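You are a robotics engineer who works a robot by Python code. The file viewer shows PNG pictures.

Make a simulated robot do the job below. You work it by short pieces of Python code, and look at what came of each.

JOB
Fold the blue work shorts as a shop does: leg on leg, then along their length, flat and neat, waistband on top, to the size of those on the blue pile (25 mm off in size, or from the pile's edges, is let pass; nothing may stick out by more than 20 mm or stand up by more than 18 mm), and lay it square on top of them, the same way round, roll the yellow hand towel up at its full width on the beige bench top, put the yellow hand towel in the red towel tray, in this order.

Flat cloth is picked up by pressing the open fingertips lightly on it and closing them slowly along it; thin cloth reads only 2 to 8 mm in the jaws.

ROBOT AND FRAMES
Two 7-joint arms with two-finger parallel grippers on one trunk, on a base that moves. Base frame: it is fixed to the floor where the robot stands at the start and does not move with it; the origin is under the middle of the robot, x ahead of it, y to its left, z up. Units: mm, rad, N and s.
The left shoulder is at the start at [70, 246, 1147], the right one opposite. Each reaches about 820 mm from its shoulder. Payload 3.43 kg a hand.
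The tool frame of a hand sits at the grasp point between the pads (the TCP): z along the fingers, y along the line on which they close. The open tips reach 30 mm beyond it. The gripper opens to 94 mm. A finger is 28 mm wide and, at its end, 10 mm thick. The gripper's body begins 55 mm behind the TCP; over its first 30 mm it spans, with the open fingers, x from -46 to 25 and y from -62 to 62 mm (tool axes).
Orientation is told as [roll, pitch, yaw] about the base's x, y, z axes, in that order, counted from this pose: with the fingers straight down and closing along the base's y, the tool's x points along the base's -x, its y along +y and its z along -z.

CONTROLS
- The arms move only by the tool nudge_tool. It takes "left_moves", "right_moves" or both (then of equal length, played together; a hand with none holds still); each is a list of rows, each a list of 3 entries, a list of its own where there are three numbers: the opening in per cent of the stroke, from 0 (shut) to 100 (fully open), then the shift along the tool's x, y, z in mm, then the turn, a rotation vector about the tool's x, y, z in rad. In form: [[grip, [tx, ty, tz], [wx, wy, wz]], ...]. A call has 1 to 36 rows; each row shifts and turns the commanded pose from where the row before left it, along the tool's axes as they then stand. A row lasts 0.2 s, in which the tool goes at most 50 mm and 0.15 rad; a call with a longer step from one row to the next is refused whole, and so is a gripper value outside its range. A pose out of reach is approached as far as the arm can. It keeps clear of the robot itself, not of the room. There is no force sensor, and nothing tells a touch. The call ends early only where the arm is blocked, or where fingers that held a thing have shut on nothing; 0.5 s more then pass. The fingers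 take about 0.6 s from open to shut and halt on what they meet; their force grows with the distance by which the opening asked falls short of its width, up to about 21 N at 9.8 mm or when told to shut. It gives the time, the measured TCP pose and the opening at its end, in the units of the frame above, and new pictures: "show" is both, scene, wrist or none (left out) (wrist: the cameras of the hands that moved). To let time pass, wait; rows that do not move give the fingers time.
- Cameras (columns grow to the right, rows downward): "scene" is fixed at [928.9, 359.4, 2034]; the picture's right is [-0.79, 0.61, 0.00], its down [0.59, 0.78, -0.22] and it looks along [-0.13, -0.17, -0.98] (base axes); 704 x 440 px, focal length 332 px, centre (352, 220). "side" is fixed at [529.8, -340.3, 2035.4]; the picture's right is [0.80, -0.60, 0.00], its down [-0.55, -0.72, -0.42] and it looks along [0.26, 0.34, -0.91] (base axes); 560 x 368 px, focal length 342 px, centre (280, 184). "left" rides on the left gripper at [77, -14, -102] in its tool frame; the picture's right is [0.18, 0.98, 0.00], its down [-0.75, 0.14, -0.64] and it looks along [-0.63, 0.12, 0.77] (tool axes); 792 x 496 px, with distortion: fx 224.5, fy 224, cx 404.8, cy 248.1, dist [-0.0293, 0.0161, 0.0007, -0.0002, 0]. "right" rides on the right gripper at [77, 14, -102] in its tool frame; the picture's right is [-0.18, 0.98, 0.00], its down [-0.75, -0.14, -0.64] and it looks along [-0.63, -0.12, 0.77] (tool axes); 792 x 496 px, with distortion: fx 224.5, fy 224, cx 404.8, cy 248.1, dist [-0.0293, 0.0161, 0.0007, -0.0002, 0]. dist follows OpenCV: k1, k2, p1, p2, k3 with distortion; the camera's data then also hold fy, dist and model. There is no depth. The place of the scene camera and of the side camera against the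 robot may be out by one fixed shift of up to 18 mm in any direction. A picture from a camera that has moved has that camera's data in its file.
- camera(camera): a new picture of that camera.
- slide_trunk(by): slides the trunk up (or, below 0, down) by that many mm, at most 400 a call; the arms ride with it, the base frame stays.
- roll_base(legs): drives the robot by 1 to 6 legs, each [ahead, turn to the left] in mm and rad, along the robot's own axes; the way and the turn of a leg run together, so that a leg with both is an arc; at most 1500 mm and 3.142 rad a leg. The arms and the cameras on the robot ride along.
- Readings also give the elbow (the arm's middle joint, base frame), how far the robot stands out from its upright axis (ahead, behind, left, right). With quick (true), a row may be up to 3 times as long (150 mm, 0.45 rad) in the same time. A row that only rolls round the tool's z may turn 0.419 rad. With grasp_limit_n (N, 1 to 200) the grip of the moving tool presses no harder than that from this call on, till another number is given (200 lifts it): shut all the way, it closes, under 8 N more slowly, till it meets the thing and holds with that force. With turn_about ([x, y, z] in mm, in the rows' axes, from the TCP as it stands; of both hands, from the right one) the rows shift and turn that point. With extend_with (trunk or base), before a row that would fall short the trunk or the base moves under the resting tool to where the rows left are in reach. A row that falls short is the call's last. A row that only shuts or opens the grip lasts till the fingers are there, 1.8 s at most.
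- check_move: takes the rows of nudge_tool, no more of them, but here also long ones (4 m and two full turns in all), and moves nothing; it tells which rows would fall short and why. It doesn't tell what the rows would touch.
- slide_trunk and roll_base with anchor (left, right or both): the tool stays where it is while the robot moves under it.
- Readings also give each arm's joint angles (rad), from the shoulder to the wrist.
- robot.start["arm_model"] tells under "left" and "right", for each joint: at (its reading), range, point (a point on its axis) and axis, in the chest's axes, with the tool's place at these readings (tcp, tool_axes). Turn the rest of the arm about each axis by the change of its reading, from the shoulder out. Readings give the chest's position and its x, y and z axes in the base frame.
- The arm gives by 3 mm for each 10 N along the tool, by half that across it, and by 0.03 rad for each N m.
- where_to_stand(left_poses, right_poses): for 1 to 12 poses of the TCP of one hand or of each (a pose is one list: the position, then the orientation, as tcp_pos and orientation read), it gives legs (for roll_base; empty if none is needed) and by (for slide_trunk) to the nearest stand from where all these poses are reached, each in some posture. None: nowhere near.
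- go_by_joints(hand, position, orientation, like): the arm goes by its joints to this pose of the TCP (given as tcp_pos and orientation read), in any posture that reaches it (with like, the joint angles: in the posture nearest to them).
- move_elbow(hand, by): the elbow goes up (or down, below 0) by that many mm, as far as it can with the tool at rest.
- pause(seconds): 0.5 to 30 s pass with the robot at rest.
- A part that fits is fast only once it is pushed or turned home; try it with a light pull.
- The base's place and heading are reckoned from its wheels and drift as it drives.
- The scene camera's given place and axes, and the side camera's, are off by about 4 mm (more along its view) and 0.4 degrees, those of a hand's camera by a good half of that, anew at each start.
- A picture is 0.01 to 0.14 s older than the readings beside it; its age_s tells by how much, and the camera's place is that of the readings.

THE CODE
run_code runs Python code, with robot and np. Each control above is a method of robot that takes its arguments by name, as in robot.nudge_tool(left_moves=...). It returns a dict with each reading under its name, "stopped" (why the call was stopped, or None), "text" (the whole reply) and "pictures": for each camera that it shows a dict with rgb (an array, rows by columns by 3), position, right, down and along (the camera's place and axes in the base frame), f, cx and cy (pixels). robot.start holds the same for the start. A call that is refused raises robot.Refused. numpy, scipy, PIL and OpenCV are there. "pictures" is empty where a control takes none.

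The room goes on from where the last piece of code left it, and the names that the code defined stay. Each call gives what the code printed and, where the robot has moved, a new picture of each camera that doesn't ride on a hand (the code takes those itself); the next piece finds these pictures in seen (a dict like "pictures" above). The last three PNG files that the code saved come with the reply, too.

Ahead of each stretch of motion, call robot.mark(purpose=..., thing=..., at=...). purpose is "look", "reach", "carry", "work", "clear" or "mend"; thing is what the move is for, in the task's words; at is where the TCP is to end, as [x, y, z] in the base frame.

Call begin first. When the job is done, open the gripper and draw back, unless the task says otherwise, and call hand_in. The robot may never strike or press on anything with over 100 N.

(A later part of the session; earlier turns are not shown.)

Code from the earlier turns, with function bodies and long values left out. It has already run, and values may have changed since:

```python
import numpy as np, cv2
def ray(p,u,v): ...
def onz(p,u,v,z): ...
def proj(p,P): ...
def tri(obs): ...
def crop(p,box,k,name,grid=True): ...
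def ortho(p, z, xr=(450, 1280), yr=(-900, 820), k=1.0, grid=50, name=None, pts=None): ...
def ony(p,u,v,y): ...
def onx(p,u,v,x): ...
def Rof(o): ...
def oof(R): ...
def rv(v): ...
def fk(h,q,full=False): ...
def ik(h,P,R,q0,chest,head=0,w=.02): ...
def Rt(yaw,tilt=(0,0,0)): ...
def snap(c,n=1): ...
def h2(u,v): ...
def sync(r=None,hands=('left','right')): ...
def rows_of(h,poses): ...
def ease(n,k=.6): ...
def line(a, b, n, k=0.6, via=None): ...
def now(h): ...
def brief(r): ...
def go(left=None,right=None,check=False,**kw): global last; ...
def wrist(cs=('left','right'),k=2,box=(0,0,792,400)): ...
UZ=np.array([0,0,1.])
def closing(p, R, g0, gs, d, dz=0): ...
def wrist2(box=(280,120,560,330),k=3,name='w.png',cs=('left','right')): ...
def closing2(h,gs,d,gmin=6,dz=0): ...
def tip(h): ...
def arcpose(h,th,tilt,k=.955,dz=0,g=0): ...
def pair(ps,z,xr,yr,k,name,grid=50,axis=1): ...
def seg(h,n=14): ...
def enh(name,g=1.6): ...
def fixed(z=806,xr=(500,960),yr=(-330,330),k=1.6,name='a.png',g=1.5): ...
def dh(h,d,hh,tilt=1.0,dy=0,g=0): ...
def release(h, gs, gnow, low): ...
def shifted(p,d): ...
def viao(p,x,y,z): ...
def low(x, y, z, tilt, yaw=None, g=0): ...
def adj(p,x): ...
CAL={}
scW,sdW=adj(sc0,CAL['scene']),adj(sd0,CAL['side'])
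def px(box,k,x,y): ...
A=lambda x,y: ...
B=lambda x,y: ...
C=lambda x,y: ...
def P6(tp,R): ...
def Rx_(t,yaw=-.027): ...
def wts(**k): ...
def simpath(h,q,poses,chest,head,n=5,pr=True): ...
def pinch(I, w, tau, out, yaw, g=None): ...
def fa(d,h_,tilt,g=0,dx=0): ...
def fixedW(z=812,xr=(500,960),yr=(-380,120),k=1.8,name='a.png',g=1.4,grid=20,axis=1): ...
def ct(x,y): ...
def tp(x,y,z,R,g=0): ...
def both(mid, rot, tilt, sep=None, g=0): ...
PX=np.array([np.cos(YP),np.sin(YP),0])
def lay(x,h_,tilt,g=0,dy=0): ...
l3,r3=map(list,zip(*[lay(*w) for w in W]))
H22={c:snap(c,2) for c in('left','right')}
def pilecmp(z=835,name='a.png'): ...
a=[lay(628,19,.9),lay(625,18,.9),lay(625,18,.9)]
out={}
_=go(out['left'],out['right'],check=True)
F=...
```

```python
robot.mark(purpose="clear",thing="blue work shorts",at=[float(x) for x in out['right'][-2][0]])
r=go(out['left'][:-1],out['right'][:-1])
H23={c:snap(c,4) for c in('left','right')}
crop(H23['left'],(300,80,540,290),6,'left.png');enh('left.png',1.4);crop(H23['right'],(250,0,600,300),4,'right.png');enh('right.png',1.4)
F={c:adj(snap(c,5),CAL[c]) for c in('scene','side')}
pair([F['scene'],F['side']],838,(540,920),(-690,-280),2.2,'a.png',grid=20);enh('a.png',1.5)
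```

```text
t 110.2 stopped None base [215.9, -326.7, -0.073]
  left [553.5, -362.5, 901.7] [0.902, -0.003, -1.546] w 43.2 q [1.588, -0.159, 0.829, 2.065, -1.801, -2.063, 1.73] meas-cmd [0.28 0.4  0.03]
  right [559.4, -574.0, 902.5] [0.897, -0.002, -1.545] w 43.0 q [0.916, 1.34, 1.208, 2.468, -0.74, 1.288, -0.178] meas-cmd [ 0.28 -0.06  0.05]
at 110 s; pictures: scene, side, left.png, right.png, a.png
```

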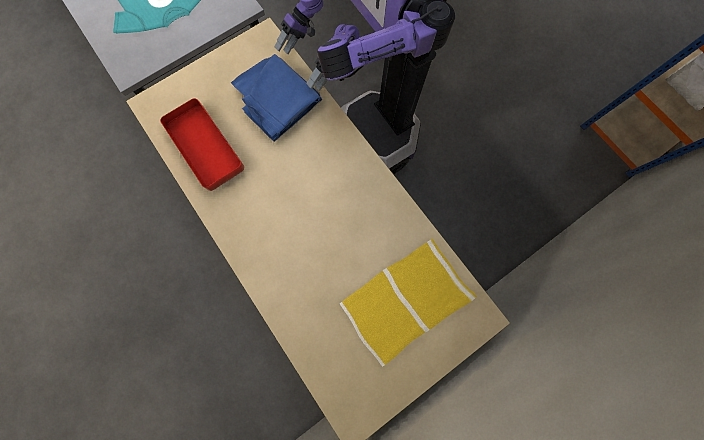

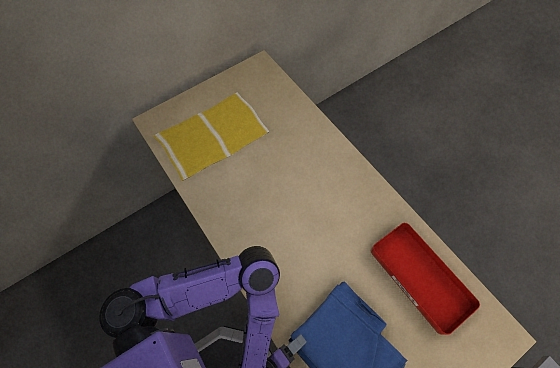

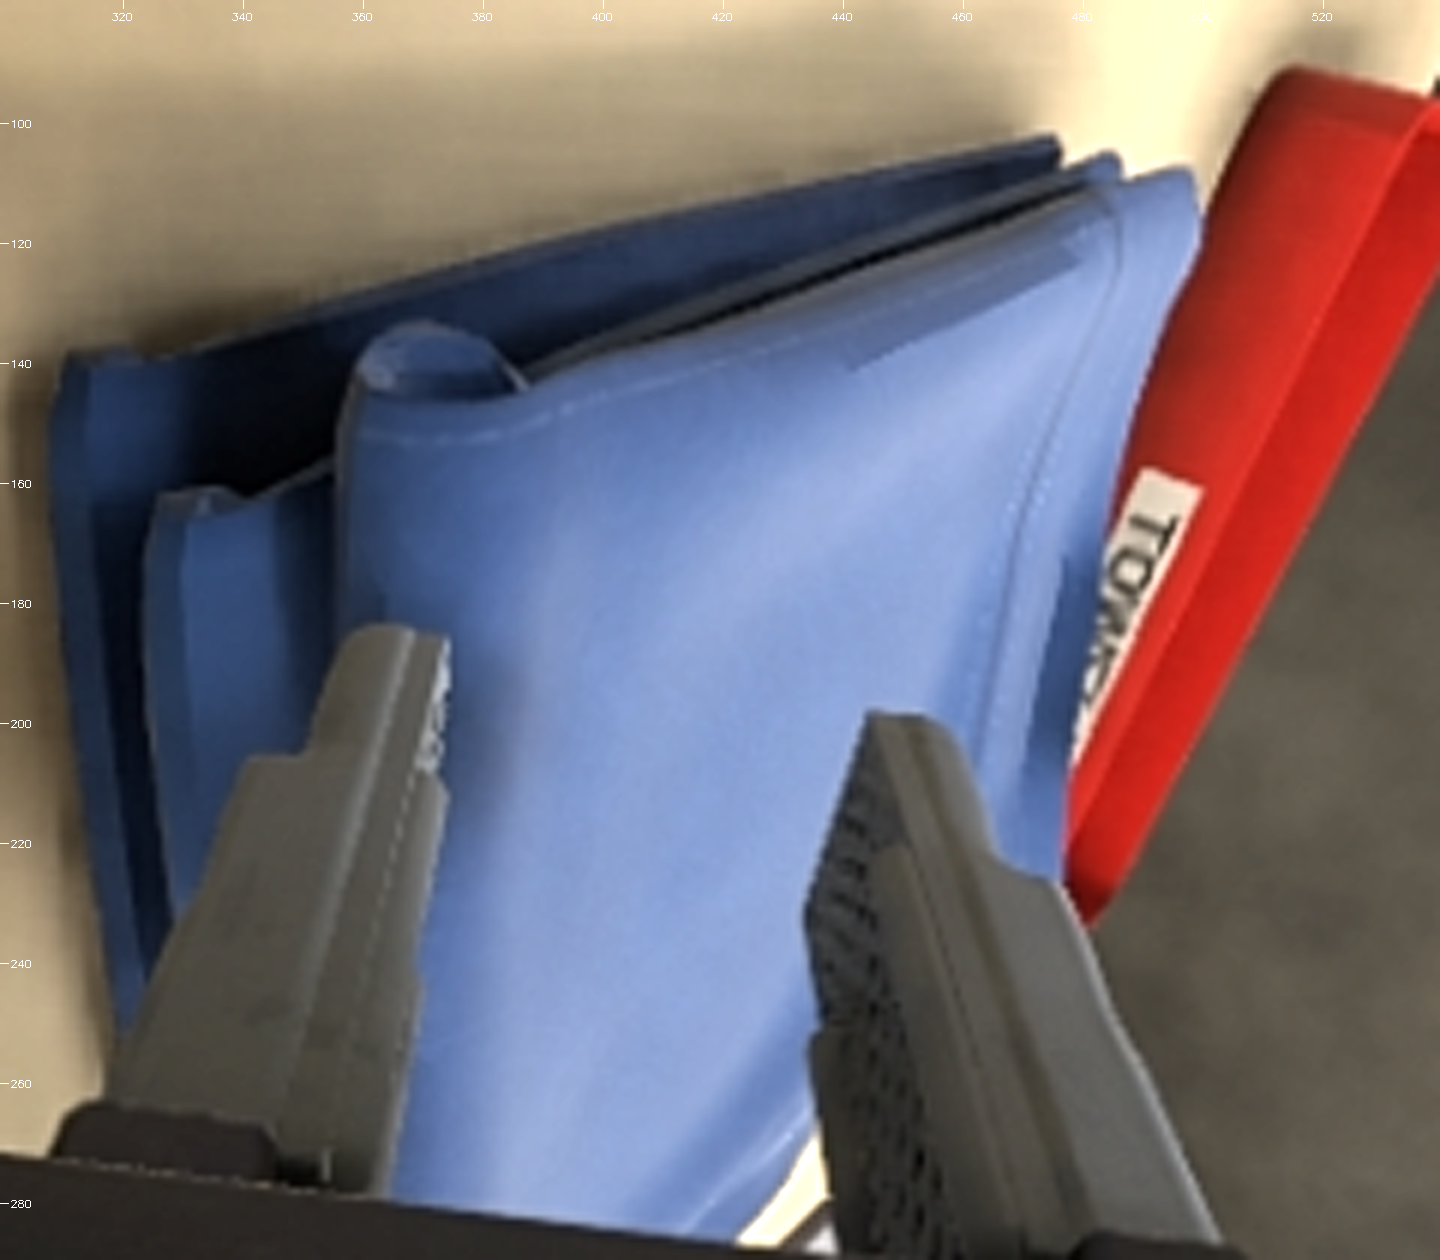

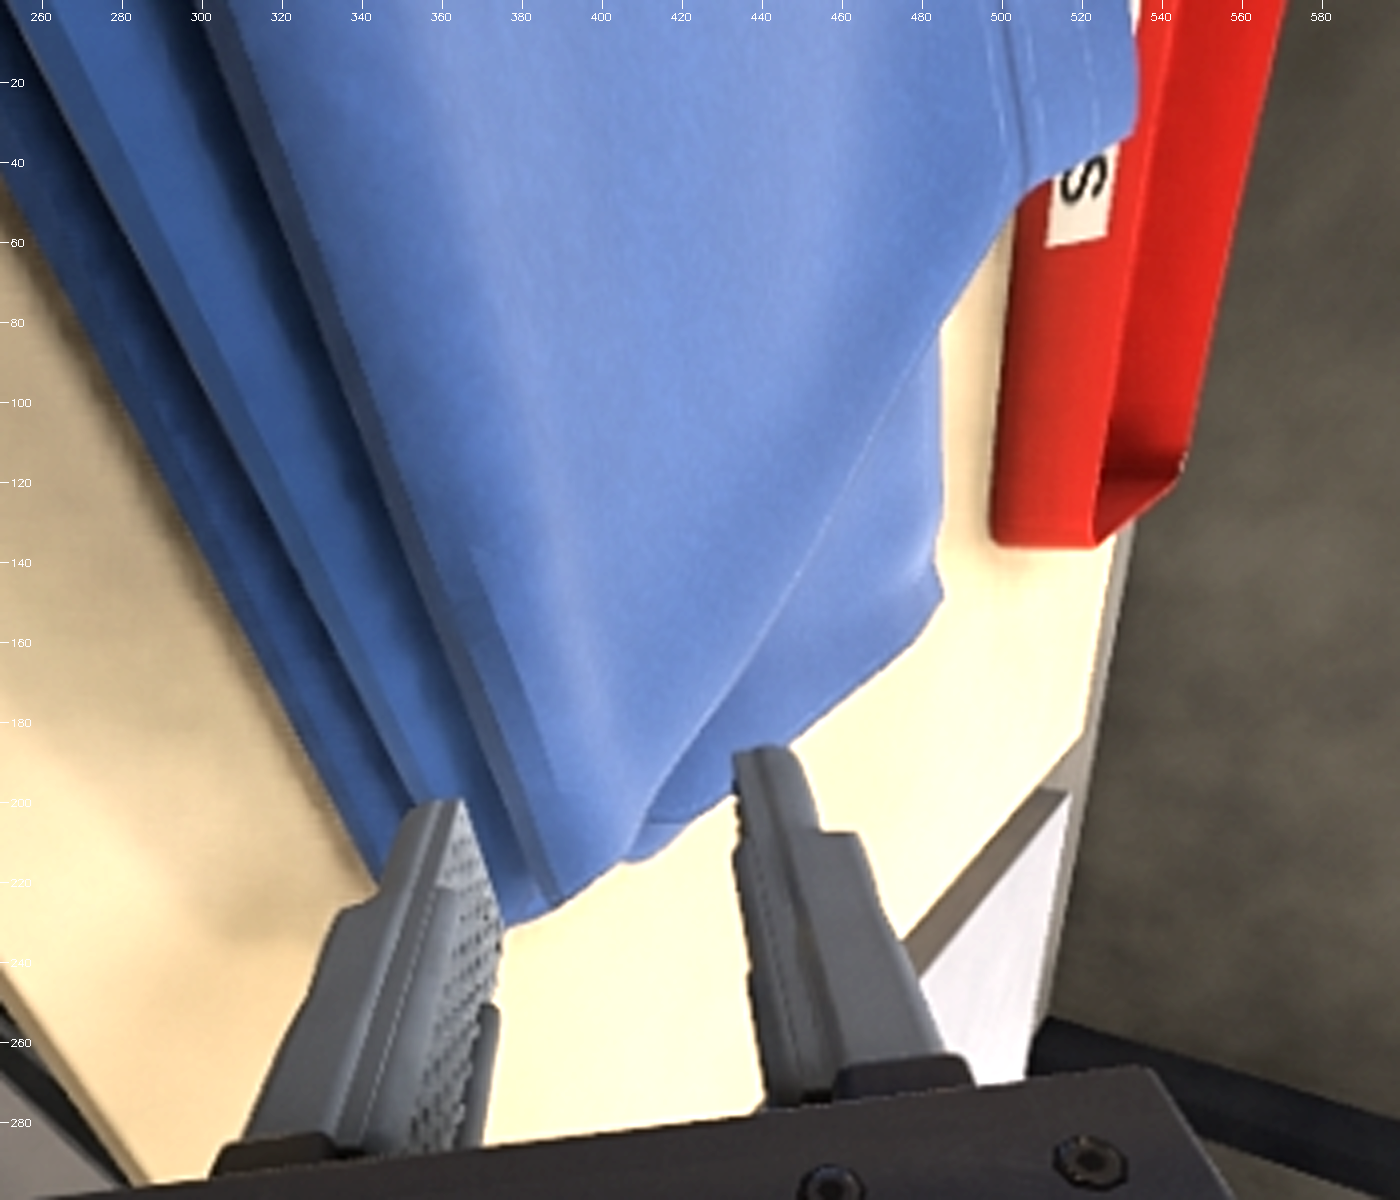

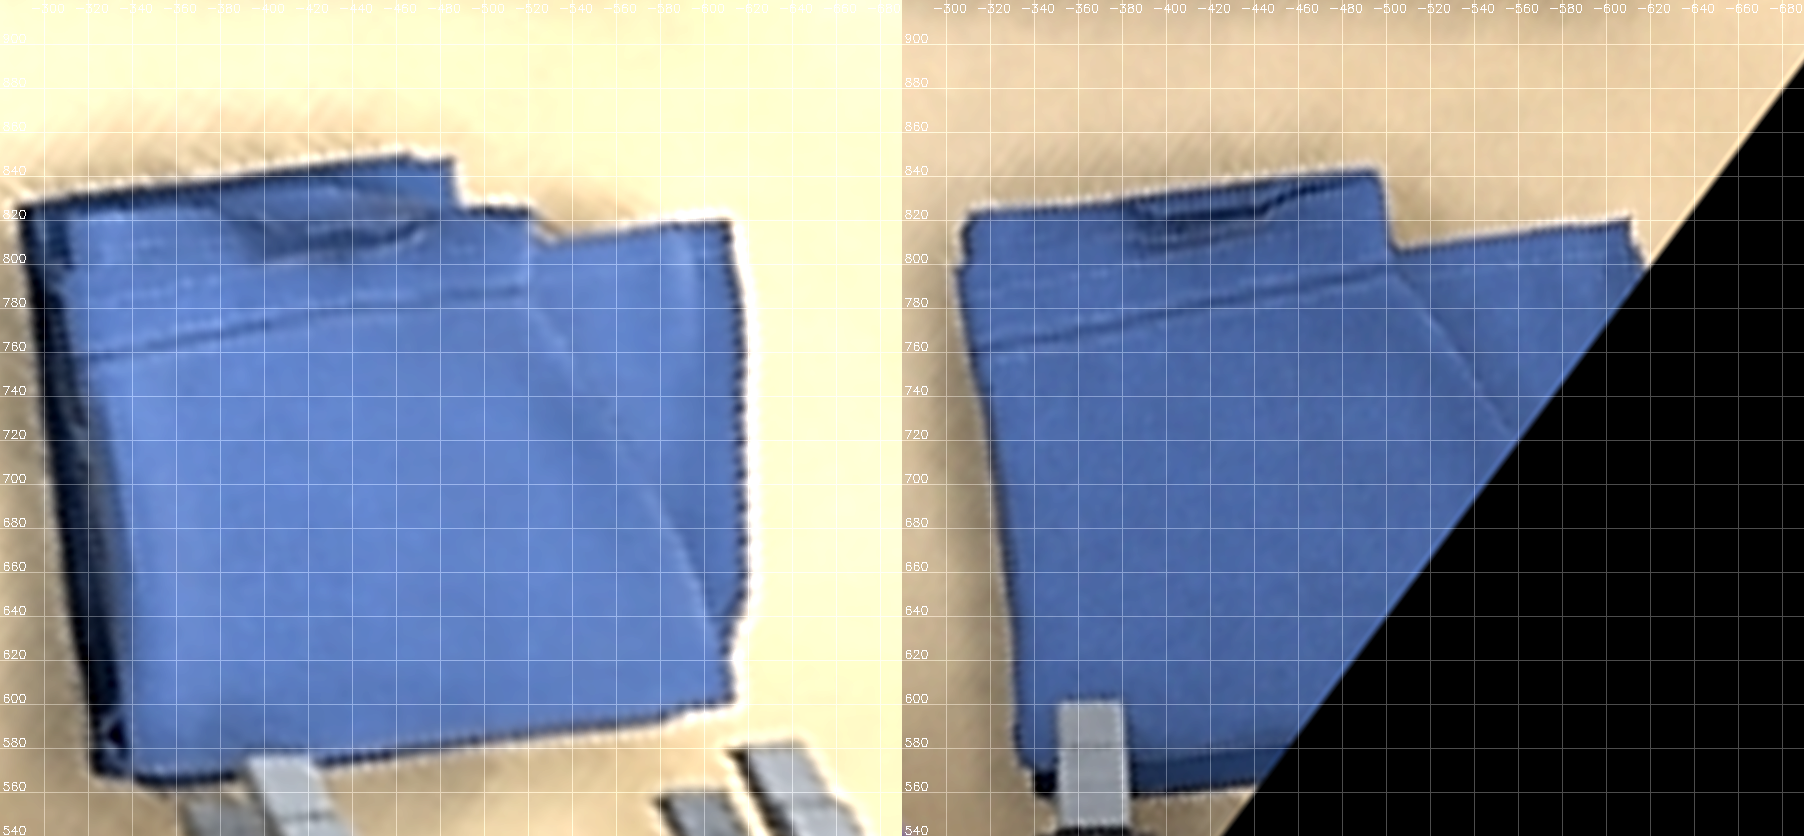

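```python
OFF=np.array([4.,-3,0])   # hand frame -> W
Lw,Rw=shifted(H23['left'],OFF),shifted(H23['right'],OFF)
S_=lambda x,y,z=838:(F['scene'],*viao(F['scene'],x,y,z));D_=lambda x,y,z=838:(F['side'],*viao(F['side'],x,y,z))
Lc=lambda x,y:(Lw,*px((300,80),6,x,y));Rc=lambda x,y:(Rw,*px((250,0),4,x,y))
print('waist outer',tri([S_(825,-521),D_(841,-496),Rc(1135,132),Lc(1066,905)]),tri([S_(825,-521),D_(841,-496)]))
print('band outer',tri([S_(789,-518),D_(798,-502),Rc(1025,187)]))
print('waist centre',tri([S_(823,-312),D_(823,-311),Lc(1190,170)]))
print('band centre',tri([S_(757,-316),D_(761,-313),Lc(1112,195)]))
print('hem outer',tri([S_(819,-611),D_(820,-611),Rc(943,597)]))
print('fold outer',tri([S_(602,-613),Rc(557,905)]))
print('fold centre',tri([S_(575,-334),D_(575,-333),Lc(357,385)]))
print('pile waist c',tri([S_(827,-299),Lc(1110,153)]),'pile low',tri([S_(826,-289),Lc(1050,135)]))
print('pile fold c',tri([D_(558,-340),Lc(65,355)]))
crop(H23['left'],(440,150,500,260),12,'a.png');enh('a.png',1.3)
```

```text
waist outer (array([ 830.55, -489.81,  882.22]), [1.8, 0.9, 5.0, 5.4]) (array([ 829.41, -489.94,  881.03]), [0.6, 0.6])
band outer (array([ 792.27, -498.92,  866.27]), [1.3, 1.0, 2.1])
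waist centre (array([ 822.9 , -308.33,  840.31]), [2.1, 2.8, 4.6])
band centre (array([ 758.91, -310.77,  847.45]), [0.4, 2.4, 2.3])
hem outer (array([ 819.45, -610.32,  839.67]), [0.6, 0.3, 0.3])
fold outer (array([ 603.41, -609.77,  842.99]), [0.7, 0.7])
fold centre (array([ 575.44, -332.87,  840.37]), [0.4, 0.6, 0.3])
pile waist c (array([ 825.43, -306.65,  820.22]), [1.8, 1.8]) pile low (array([ 823.16, -305.69,  805.04]), [0.9, 0.9])
pile fold c (array([ 559.18, -338.9 ,  811.12]), [1.3, 1.3])
at 110 s; pictures: a.png
```

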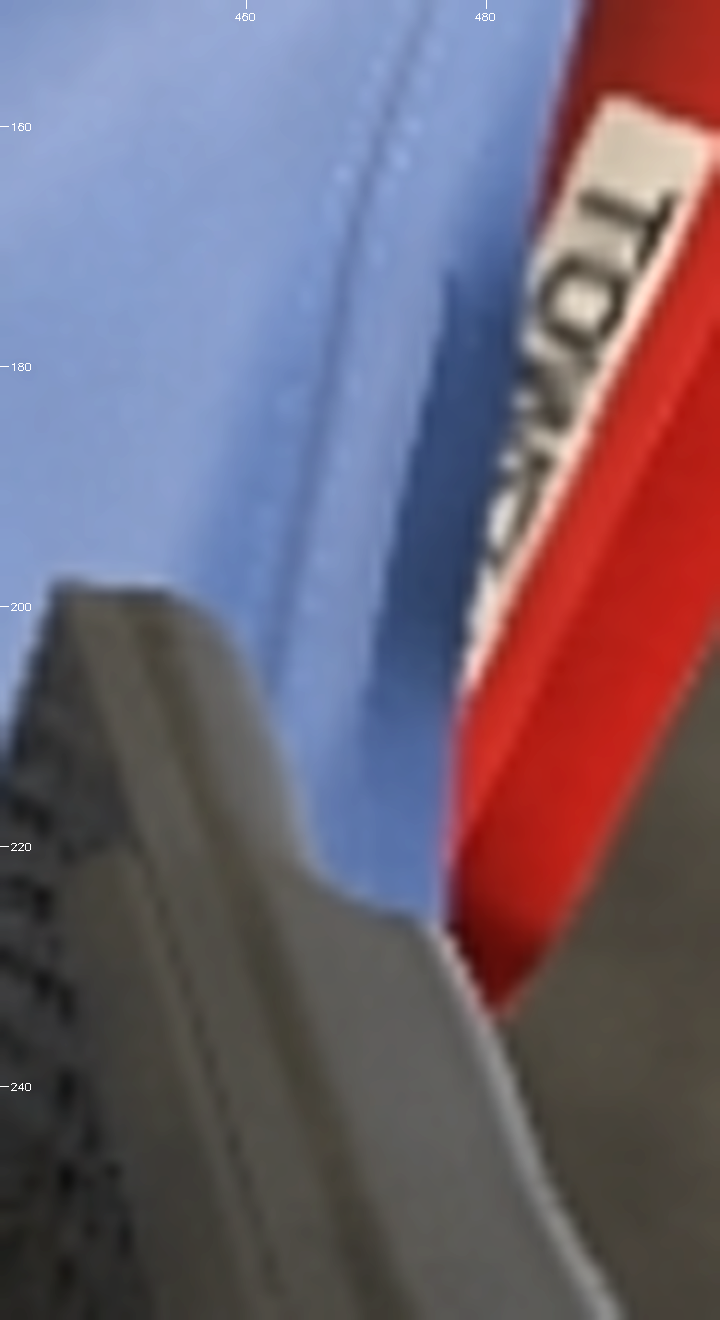

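```python
YQ=.13
QX=np.array([np.cos(YQ),np.sin(YQ),0]);QY=np.array([-QX[1],QX[0],0])
RP=Rof([0,0,np.pi+YQ])
pr=line(now('right'),tp(815,-472,915,RP),16,via=[[620,-560,985],[790,-480,975]],k=.5)
pr=[(p_,R_,max(0,46-8*(i+1))) for i,(p_,R_,g) in enumerate(pr)]
_=go(None,pr,check=True)
if 'every row' in _['text']:
    robot.mark(purpose="mend",thing="blue work shorts",at=[812,-472,870])
    r=go(None,pr)
    H24=snap('right',4);crop(H24,(120,40,600,300),3.3,'right.png');enh('right.png',1.4)
```

```text
right_moves 16 max step 28.2 0.134
every row is in reach
t 113.7 stopped None base [215.9, -326.7, -0.073]
  left [553.6, -362.8, 901.6] [0.902, -0.003, -1.546] w 43.2 q [1.587, -0.161, 0.827, 2.061, -1.803, -2.063, 1.731] meas-cmd [ 0.38  0.1  -0.07]
  right [814.7, -472.0, 944.1] [0.0, -0.007, -3.016] w 0.0 q [1.196, 0.291, 1.876, 1.068, 0.559, 1.899, -0.082] meas-cmd [-0.3  0.  -0.9]
at 114 s; pictures: scene, side, right.png
```

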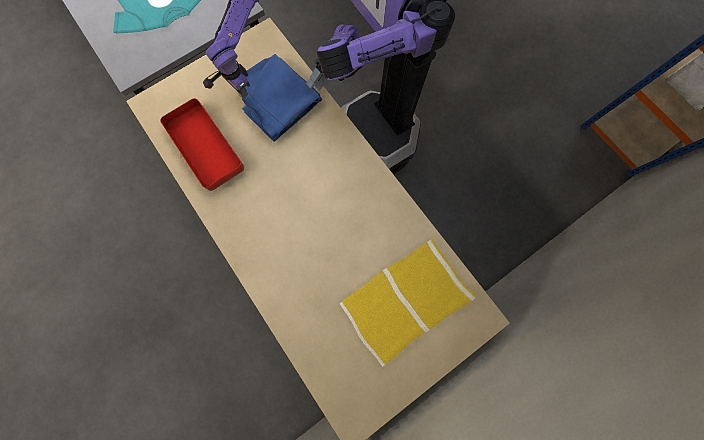

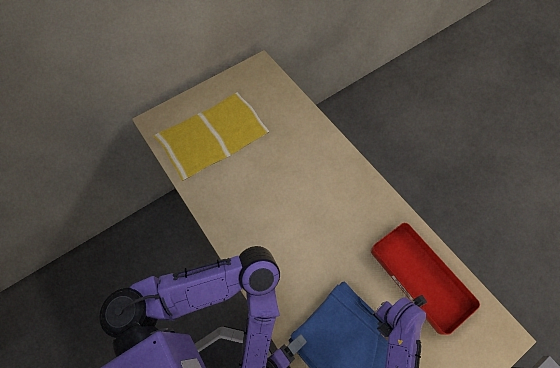

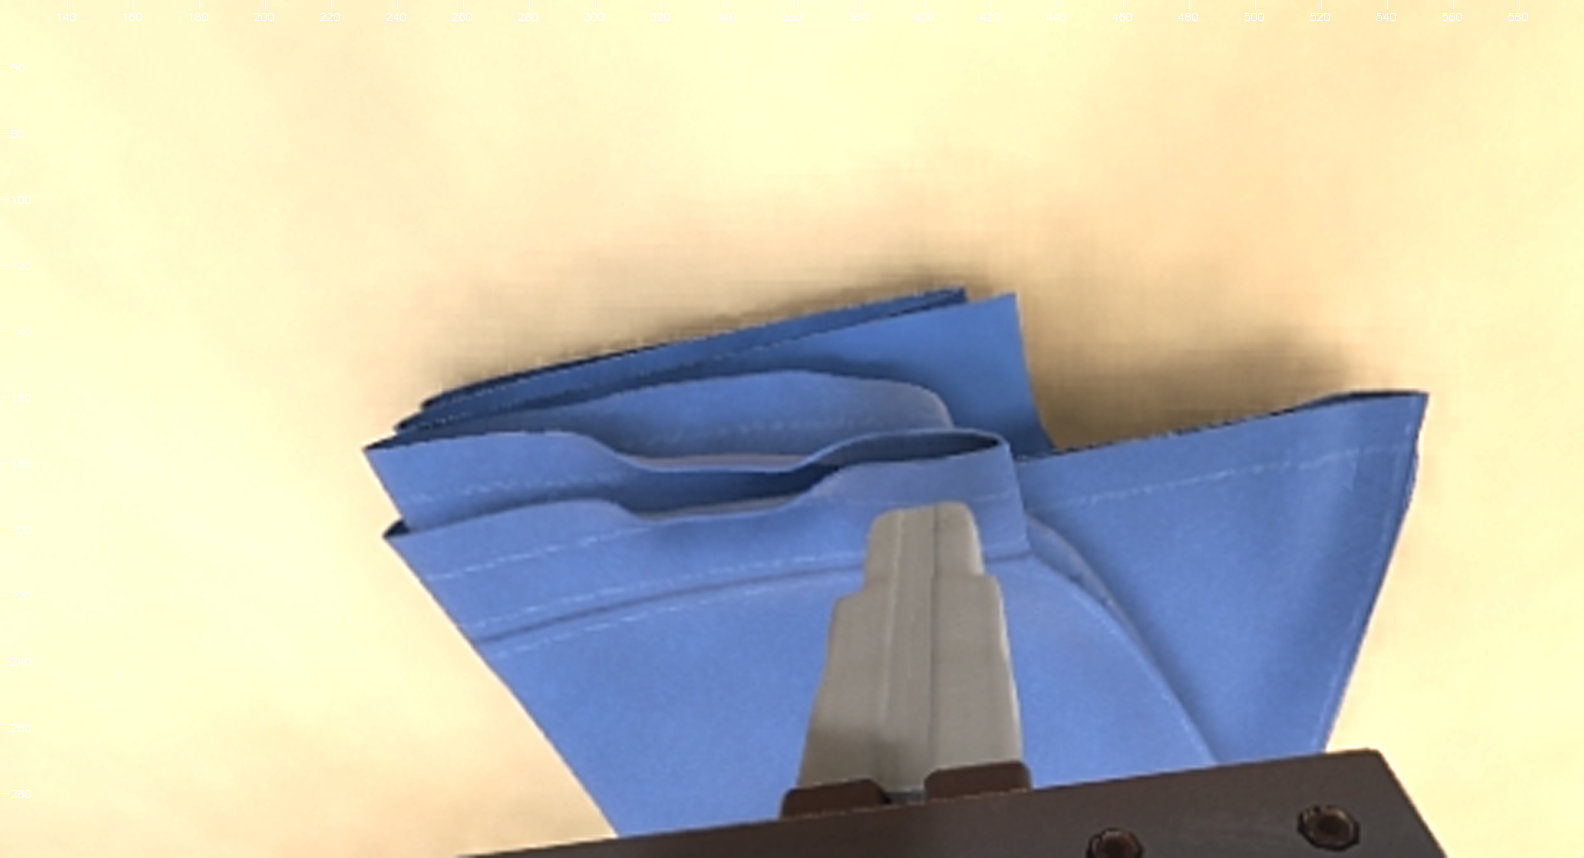

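```python
for n,uv in(('lower edge',(362,152)),('lower corner',(405,162)),('top corner',(424,173)),('lip',(335,182)),('lip short',(335,197)),('centre',(231,176))):
    print(n,[onx(H24,*uv,X) for X in(820,826,832)])
pr=[tp(x,y,z,RP) for x,y,z in((810,-473,900),(806,-474,884),(806,-475,868),(807,-476,855),(808,-476,846),(808,-476,843),(808,-476,843))]
r=go(None,pr)
H25=snap('right',4);crop(H25,(120,40,600,300),3.3,'right.png');enh('right.png',1.4)
p=snap('left',4);crop(p,(300,80,540,290),5,'left.png');enh('left.png',1.4)
```

```text
lower edge [array([ 820.  , -427.01,  795.55]), array([ 826.  , -431.12,  815.92]), array([ 832.  , -435.23,  836.28])]
lower corner [array([ 820.  , -473.22,  834.36]), array([ 826.  , -473.56,  851.55]), array([ 832.  , -473.9 ,  868.75])]
top corner [array([ 820.  , -488.99,  863.09]), array([ 826.  , -488.05,  877.94]), array([ 832.  , -487.1 ,  892.79])]
lip [array([ 820.  , -415.84,  870.76]), array([ 826.  , -420.87,  884.98]), array([ 832.  , -425.89,  899.21])]
lip short [array([ 820.  , -422.36,  897.57]), array([ 826.  , -426.86,  909.61]), array([ 832.  , -431.35,  921.64])]
centre [array([ 820.  , -308.8 ,  841.51]), array([ 826.  , -322.57,  858.12]), array([ 832.  , -336.33,  874.73])]
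t 115.2 stopped None base [215.9, -326.7, -0.073]
  left [553.4, -362.7, 901.8] [0.904, -0.003, -1.546] w 43.2 q [1.587, -0.161, 0.827, 2.063, -1.803, -2.063, 1.731] meas-cmd [0.18 0.2  0.13]
  right [808.4, -475.8, 874.3] [0.0, -0.003, -3.014] w 0.0 q [1.068, 0.253, 1.908, 0.979, 0.518, 1.759, -0.068] meas-cmd [0.4 0.2 1.3]
at 115 s; pictures: scene, side, right.png, left.png
```

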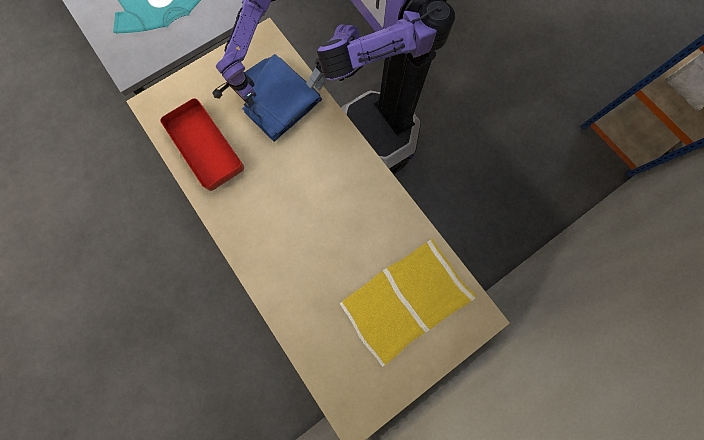

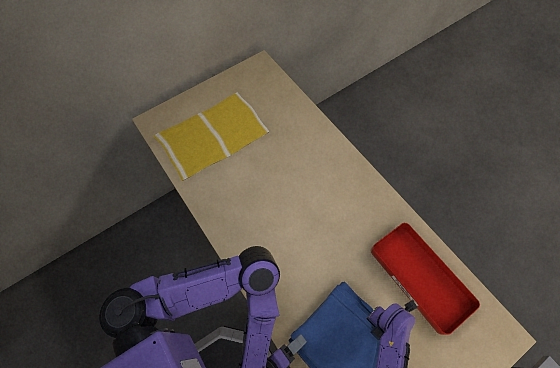

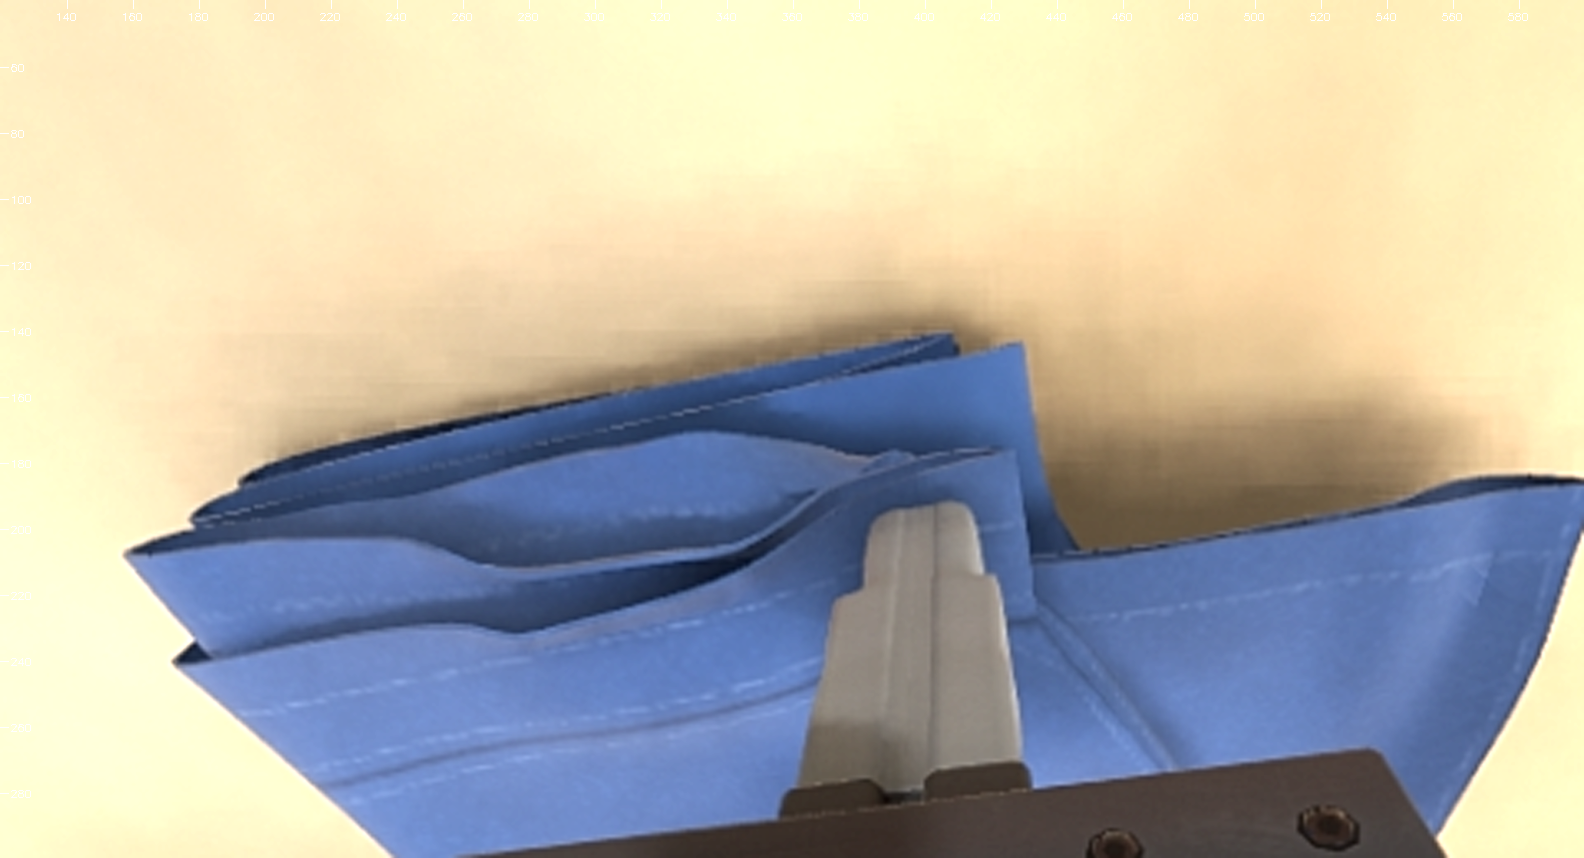

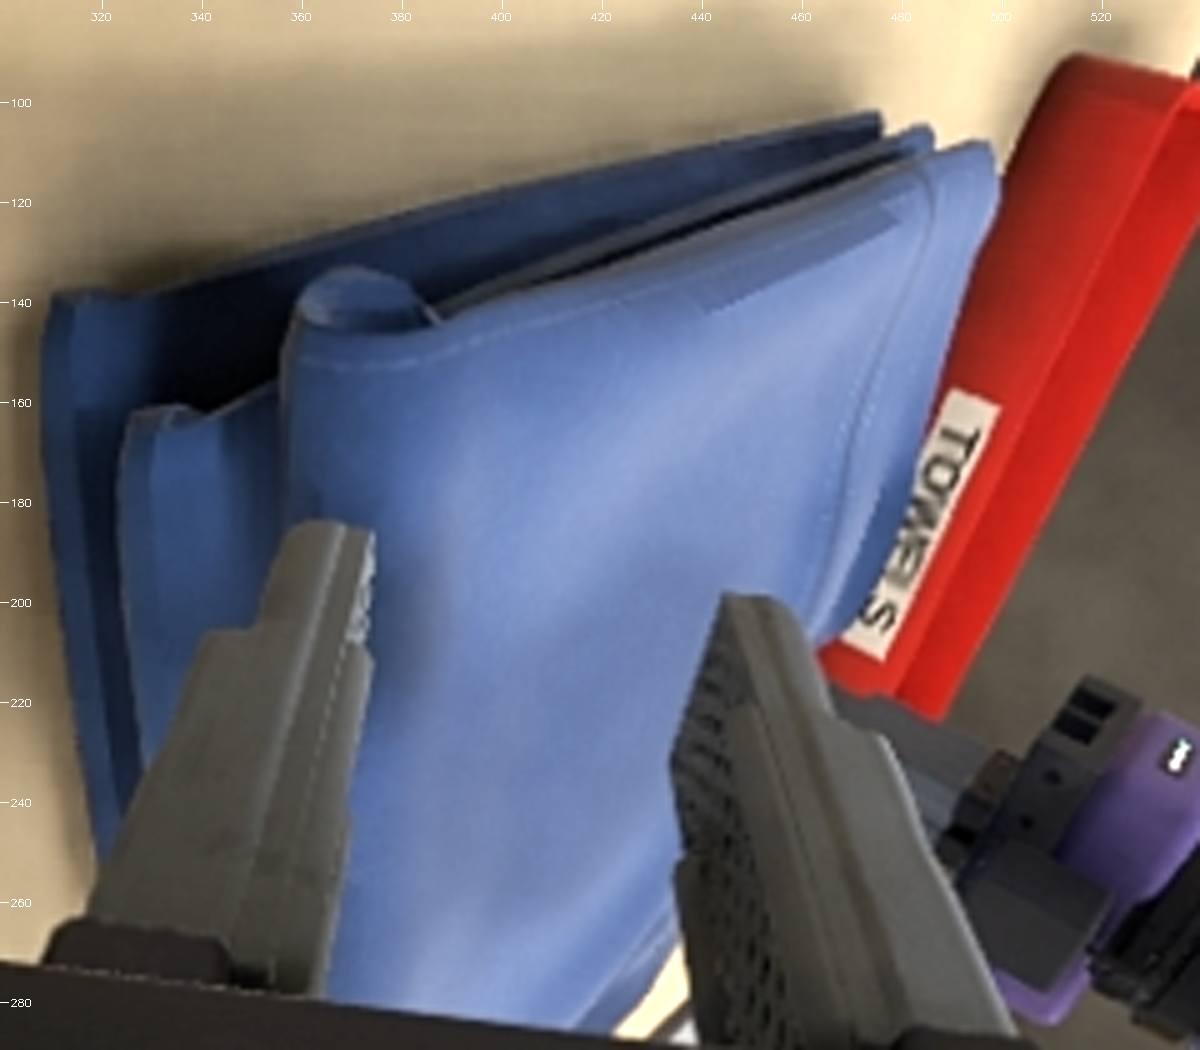

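```python
pr=[tp(x,y,z,RP) for x,y,z in((808,-476,839),(808,-476,839),(808,-476,839),(808,-476,839),(807,-476,856),(802,-468,880),(790,-445,888),(783,-424,878),(782,-420,860),(785,-420,849),(795,-419,846),(806,-417,843.5),(813,-416,840),(814,-416,835),(814,-416,835),(814,-416,835))]
robot.mark(purpose="mend",thing="blue work shorts",at=[814,-416,866])
r=go(None,pr)
H25=snap('right',4);crop(H25,(120,40,680,300),2.8,'a.png');enh('a.png',1.4)
pr=[tp(x,y,z,RP) for x,y,z in((814,-416,850),(813,-415,876),(812,-412,896),(812,-411,902))]
r=go(None,pr)
H26=snap('right',4);crop(H26,(150,40,650,300),3.2,'right.png');enh('right.png',1.4)
p=snap('left',4);crop(p,(300,80,540,290),5,'left.png');enh('left.png',1.4)
```

```text
t 118.6 stopped None base [215.9, -326.7, -0.073]
  left [552.4, -362.8, 901.9] [0.904, -0.003, -1.546] w 43.2 q [1.587, -0.161, 0.827, 2.061, -1.803, -2.063, 1.731] meas-cmd [-0.82  0.1   0.23]
  right [813.7, -415.4, 869.3] [-0.002, -0.004, -3.016] w 0.0 q [1.103, 0.056, 1.874, 0.778, 0.536, 1.709, -0.03] meas-cmd [-0.3  0.6  4.3]
t 119.9 stopped None base [215.9, -326.7, -0.073]
  left [553.5, -362.7, 901.7] [0.904, -0.003, -1.546] w 43.2 q [1.587, -0.161, 0.827, 2.061, -1.803, -2.063, 1.731] meas-cmd [0.28 0.2  0.03]
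  right [812.0, -410.9, 931.9] [0.0, 0.0, -3.014] w 0.0 q [1.178, 0.129, 1.881, 0.958, 0.51, 1.876, -0.021] meas-cmd [ 0.   0.1 -0.1]
at 120 s; pictures: scene, side, a.png, right.png, left.png
```

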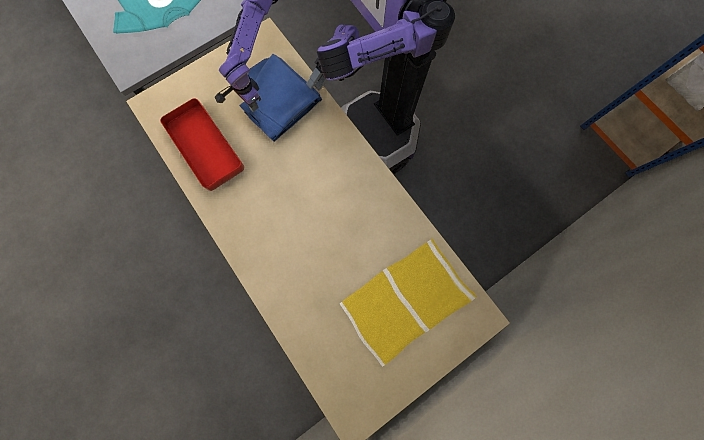

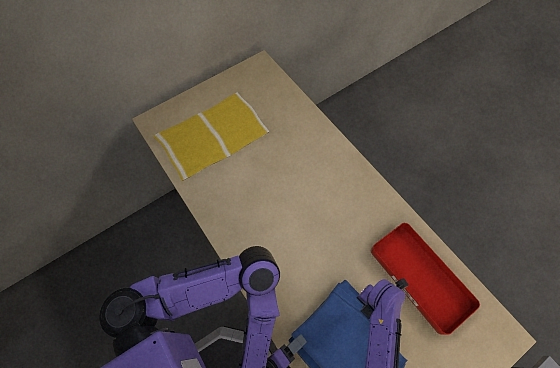

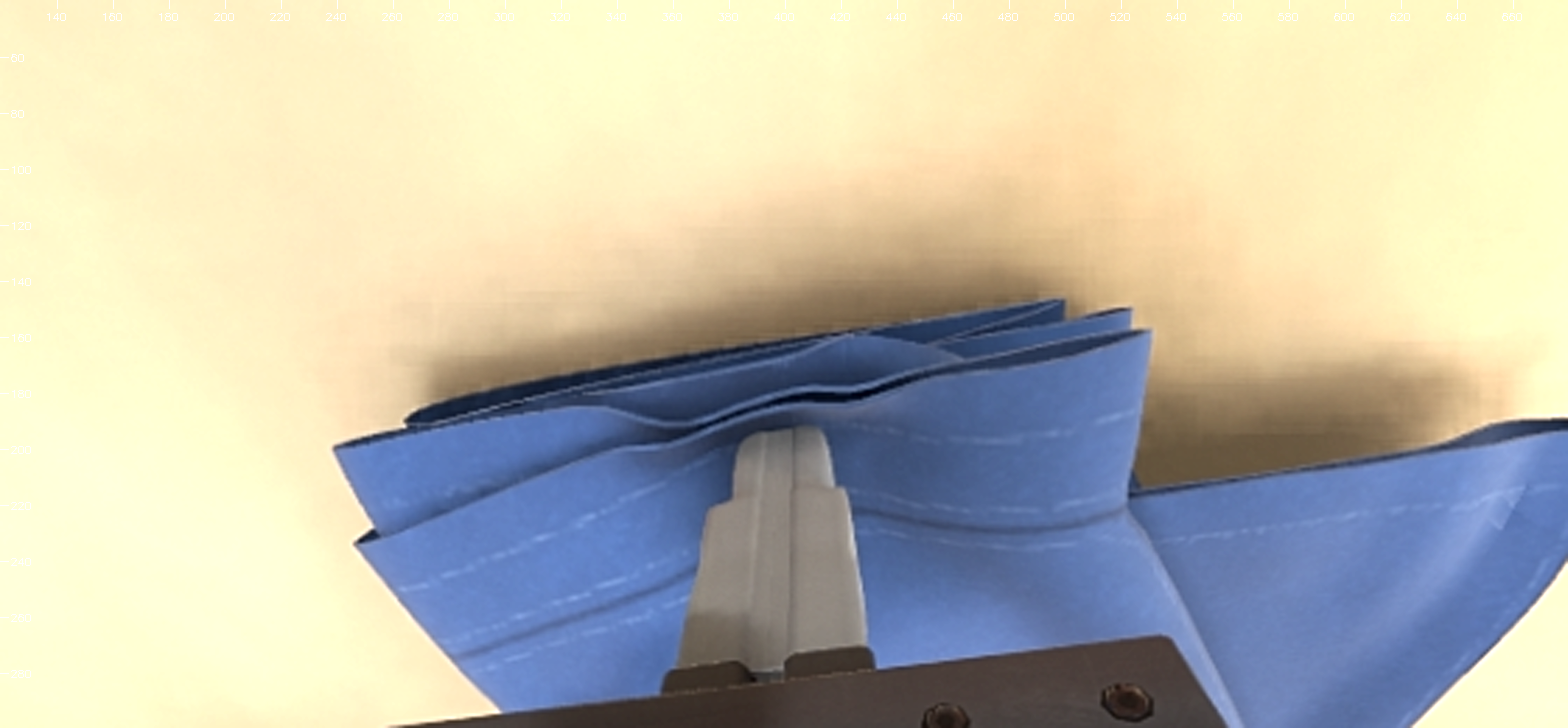

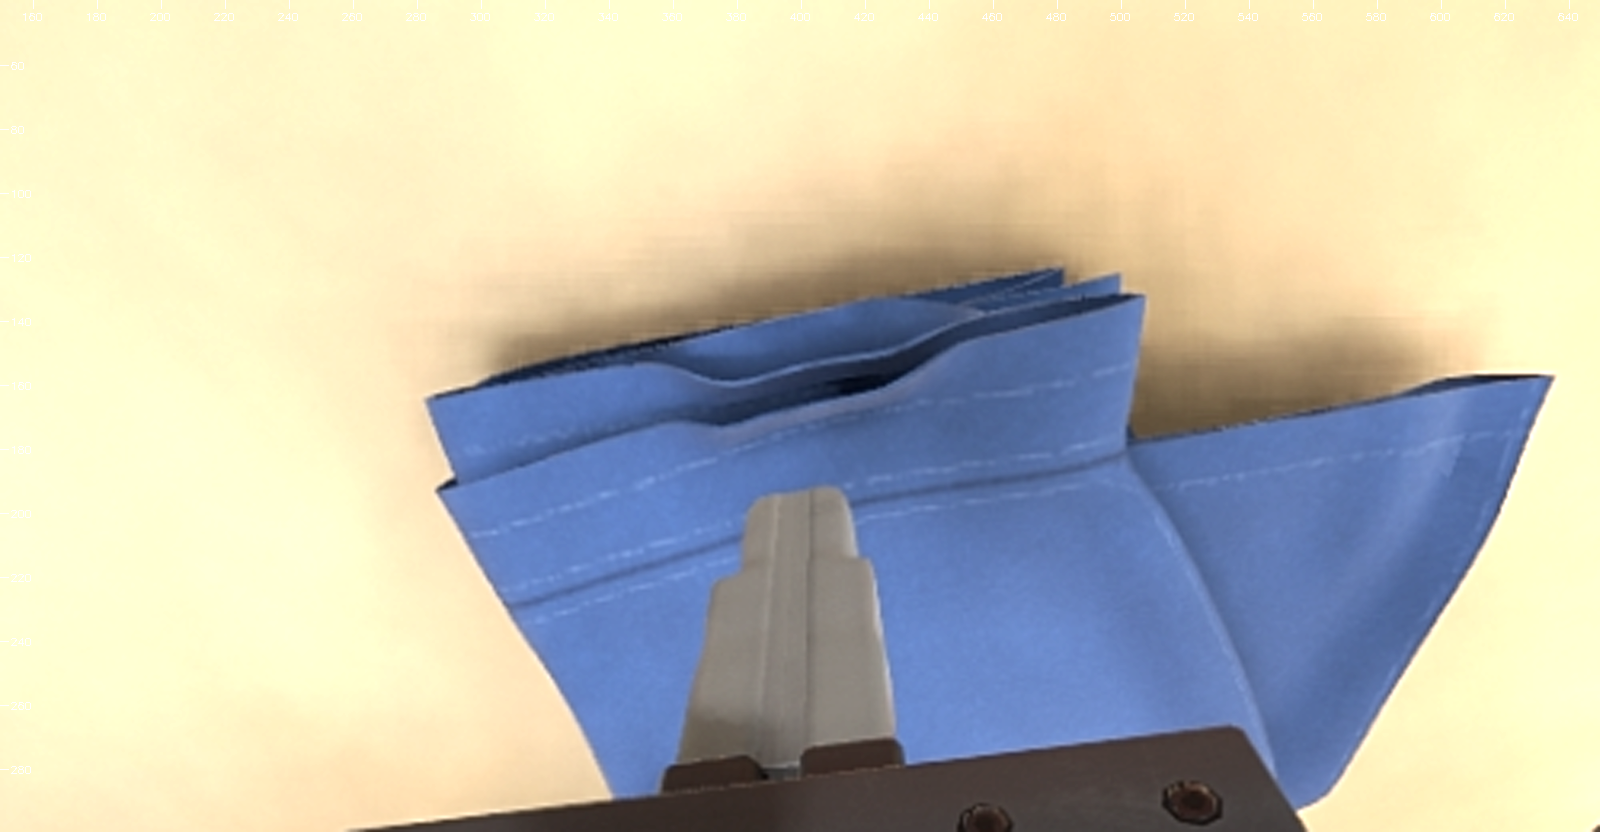

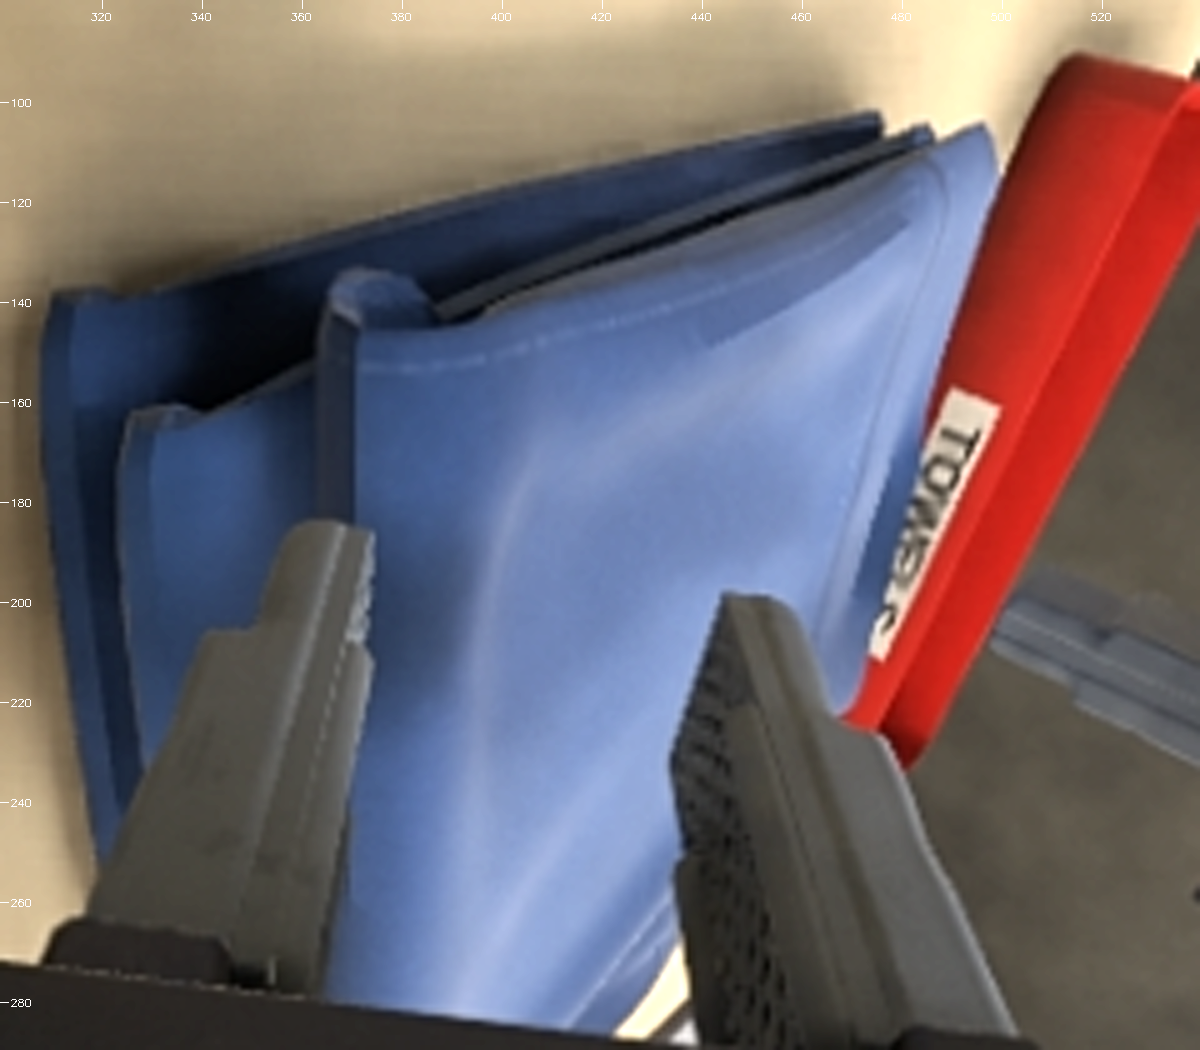

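```python
F={c:adj(snap(c,6),CAL[c]) for c in('scene','side')}
pair([F['scene'],F['side']],845,(540,920),(-690,-280),2.2,'a.png',grid=20);enh('a.png',1.5)
L27=snap('left',4)
Lw,Rw=shifted(L27,OFF),shifted(H26,OFF)
Lc=lambda x,y:(Lw,*px((300,80),5,x,y));Rc=lambda x,y:(Rw,*px((150,40),3.2,x,y))
print('waist outer',tri([Lc(850,712),Rc(1144,296)]),'waist centre',tri([Lc(985,125),Rc(427,399)]))
# lip: distance between the right camera's ray and the left camera's outline
out_l=np.array([px((300,80),5,*q) for q in((985,125),(999,190),(960,310),(925,415),(895,530),(868,650),(858,700))])
def lipfit(uv):
    o,d=ray(Rw,*uv);best=None
    for z in np.arange(830,900,.5):
        P=o+d*(z-o[2])/d[2];q=proj(Lw,P);u=np.interp(q[1],out_l[:,1],out_l[:,0])
        if best is None or abs(u-q[0])<best[0]: best=(abs(u-q[0]),P)
    return best[1]
for n,xy in(('long lip L',(730,384)),('long lip M',(800,368)),('long lip R',(880,352)),('short lip L',(720,426)),('short lip M',(800,403)),('short lip R',(880,390)),('long c',(600,365))):
    print(n,lipfit(px((150,40),3.2,*xy)))
```

```text
waist outer (array([ 852.38, -488.41,  861.15]), [0.2, 0.2]) waist centre (array([ 830.44, -303.37,  832.73]), [2.4, 2.4])
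long lip L [ 835.01 -393.87  851.  ]
long lip M [ 838.32 -411.67  852.5 ]
long lip R [ 841.71 -431.04  855.  ]
short lip L [ 825.42 -390.23  853.5 ]
short lip M [ 830.63 -411.16  855.  ]
short lip R [ 833.74 -430.8   858.  ]
long c [ 840.01 -360.82  845.5 ]
at 120 s; pictures: a.png
```

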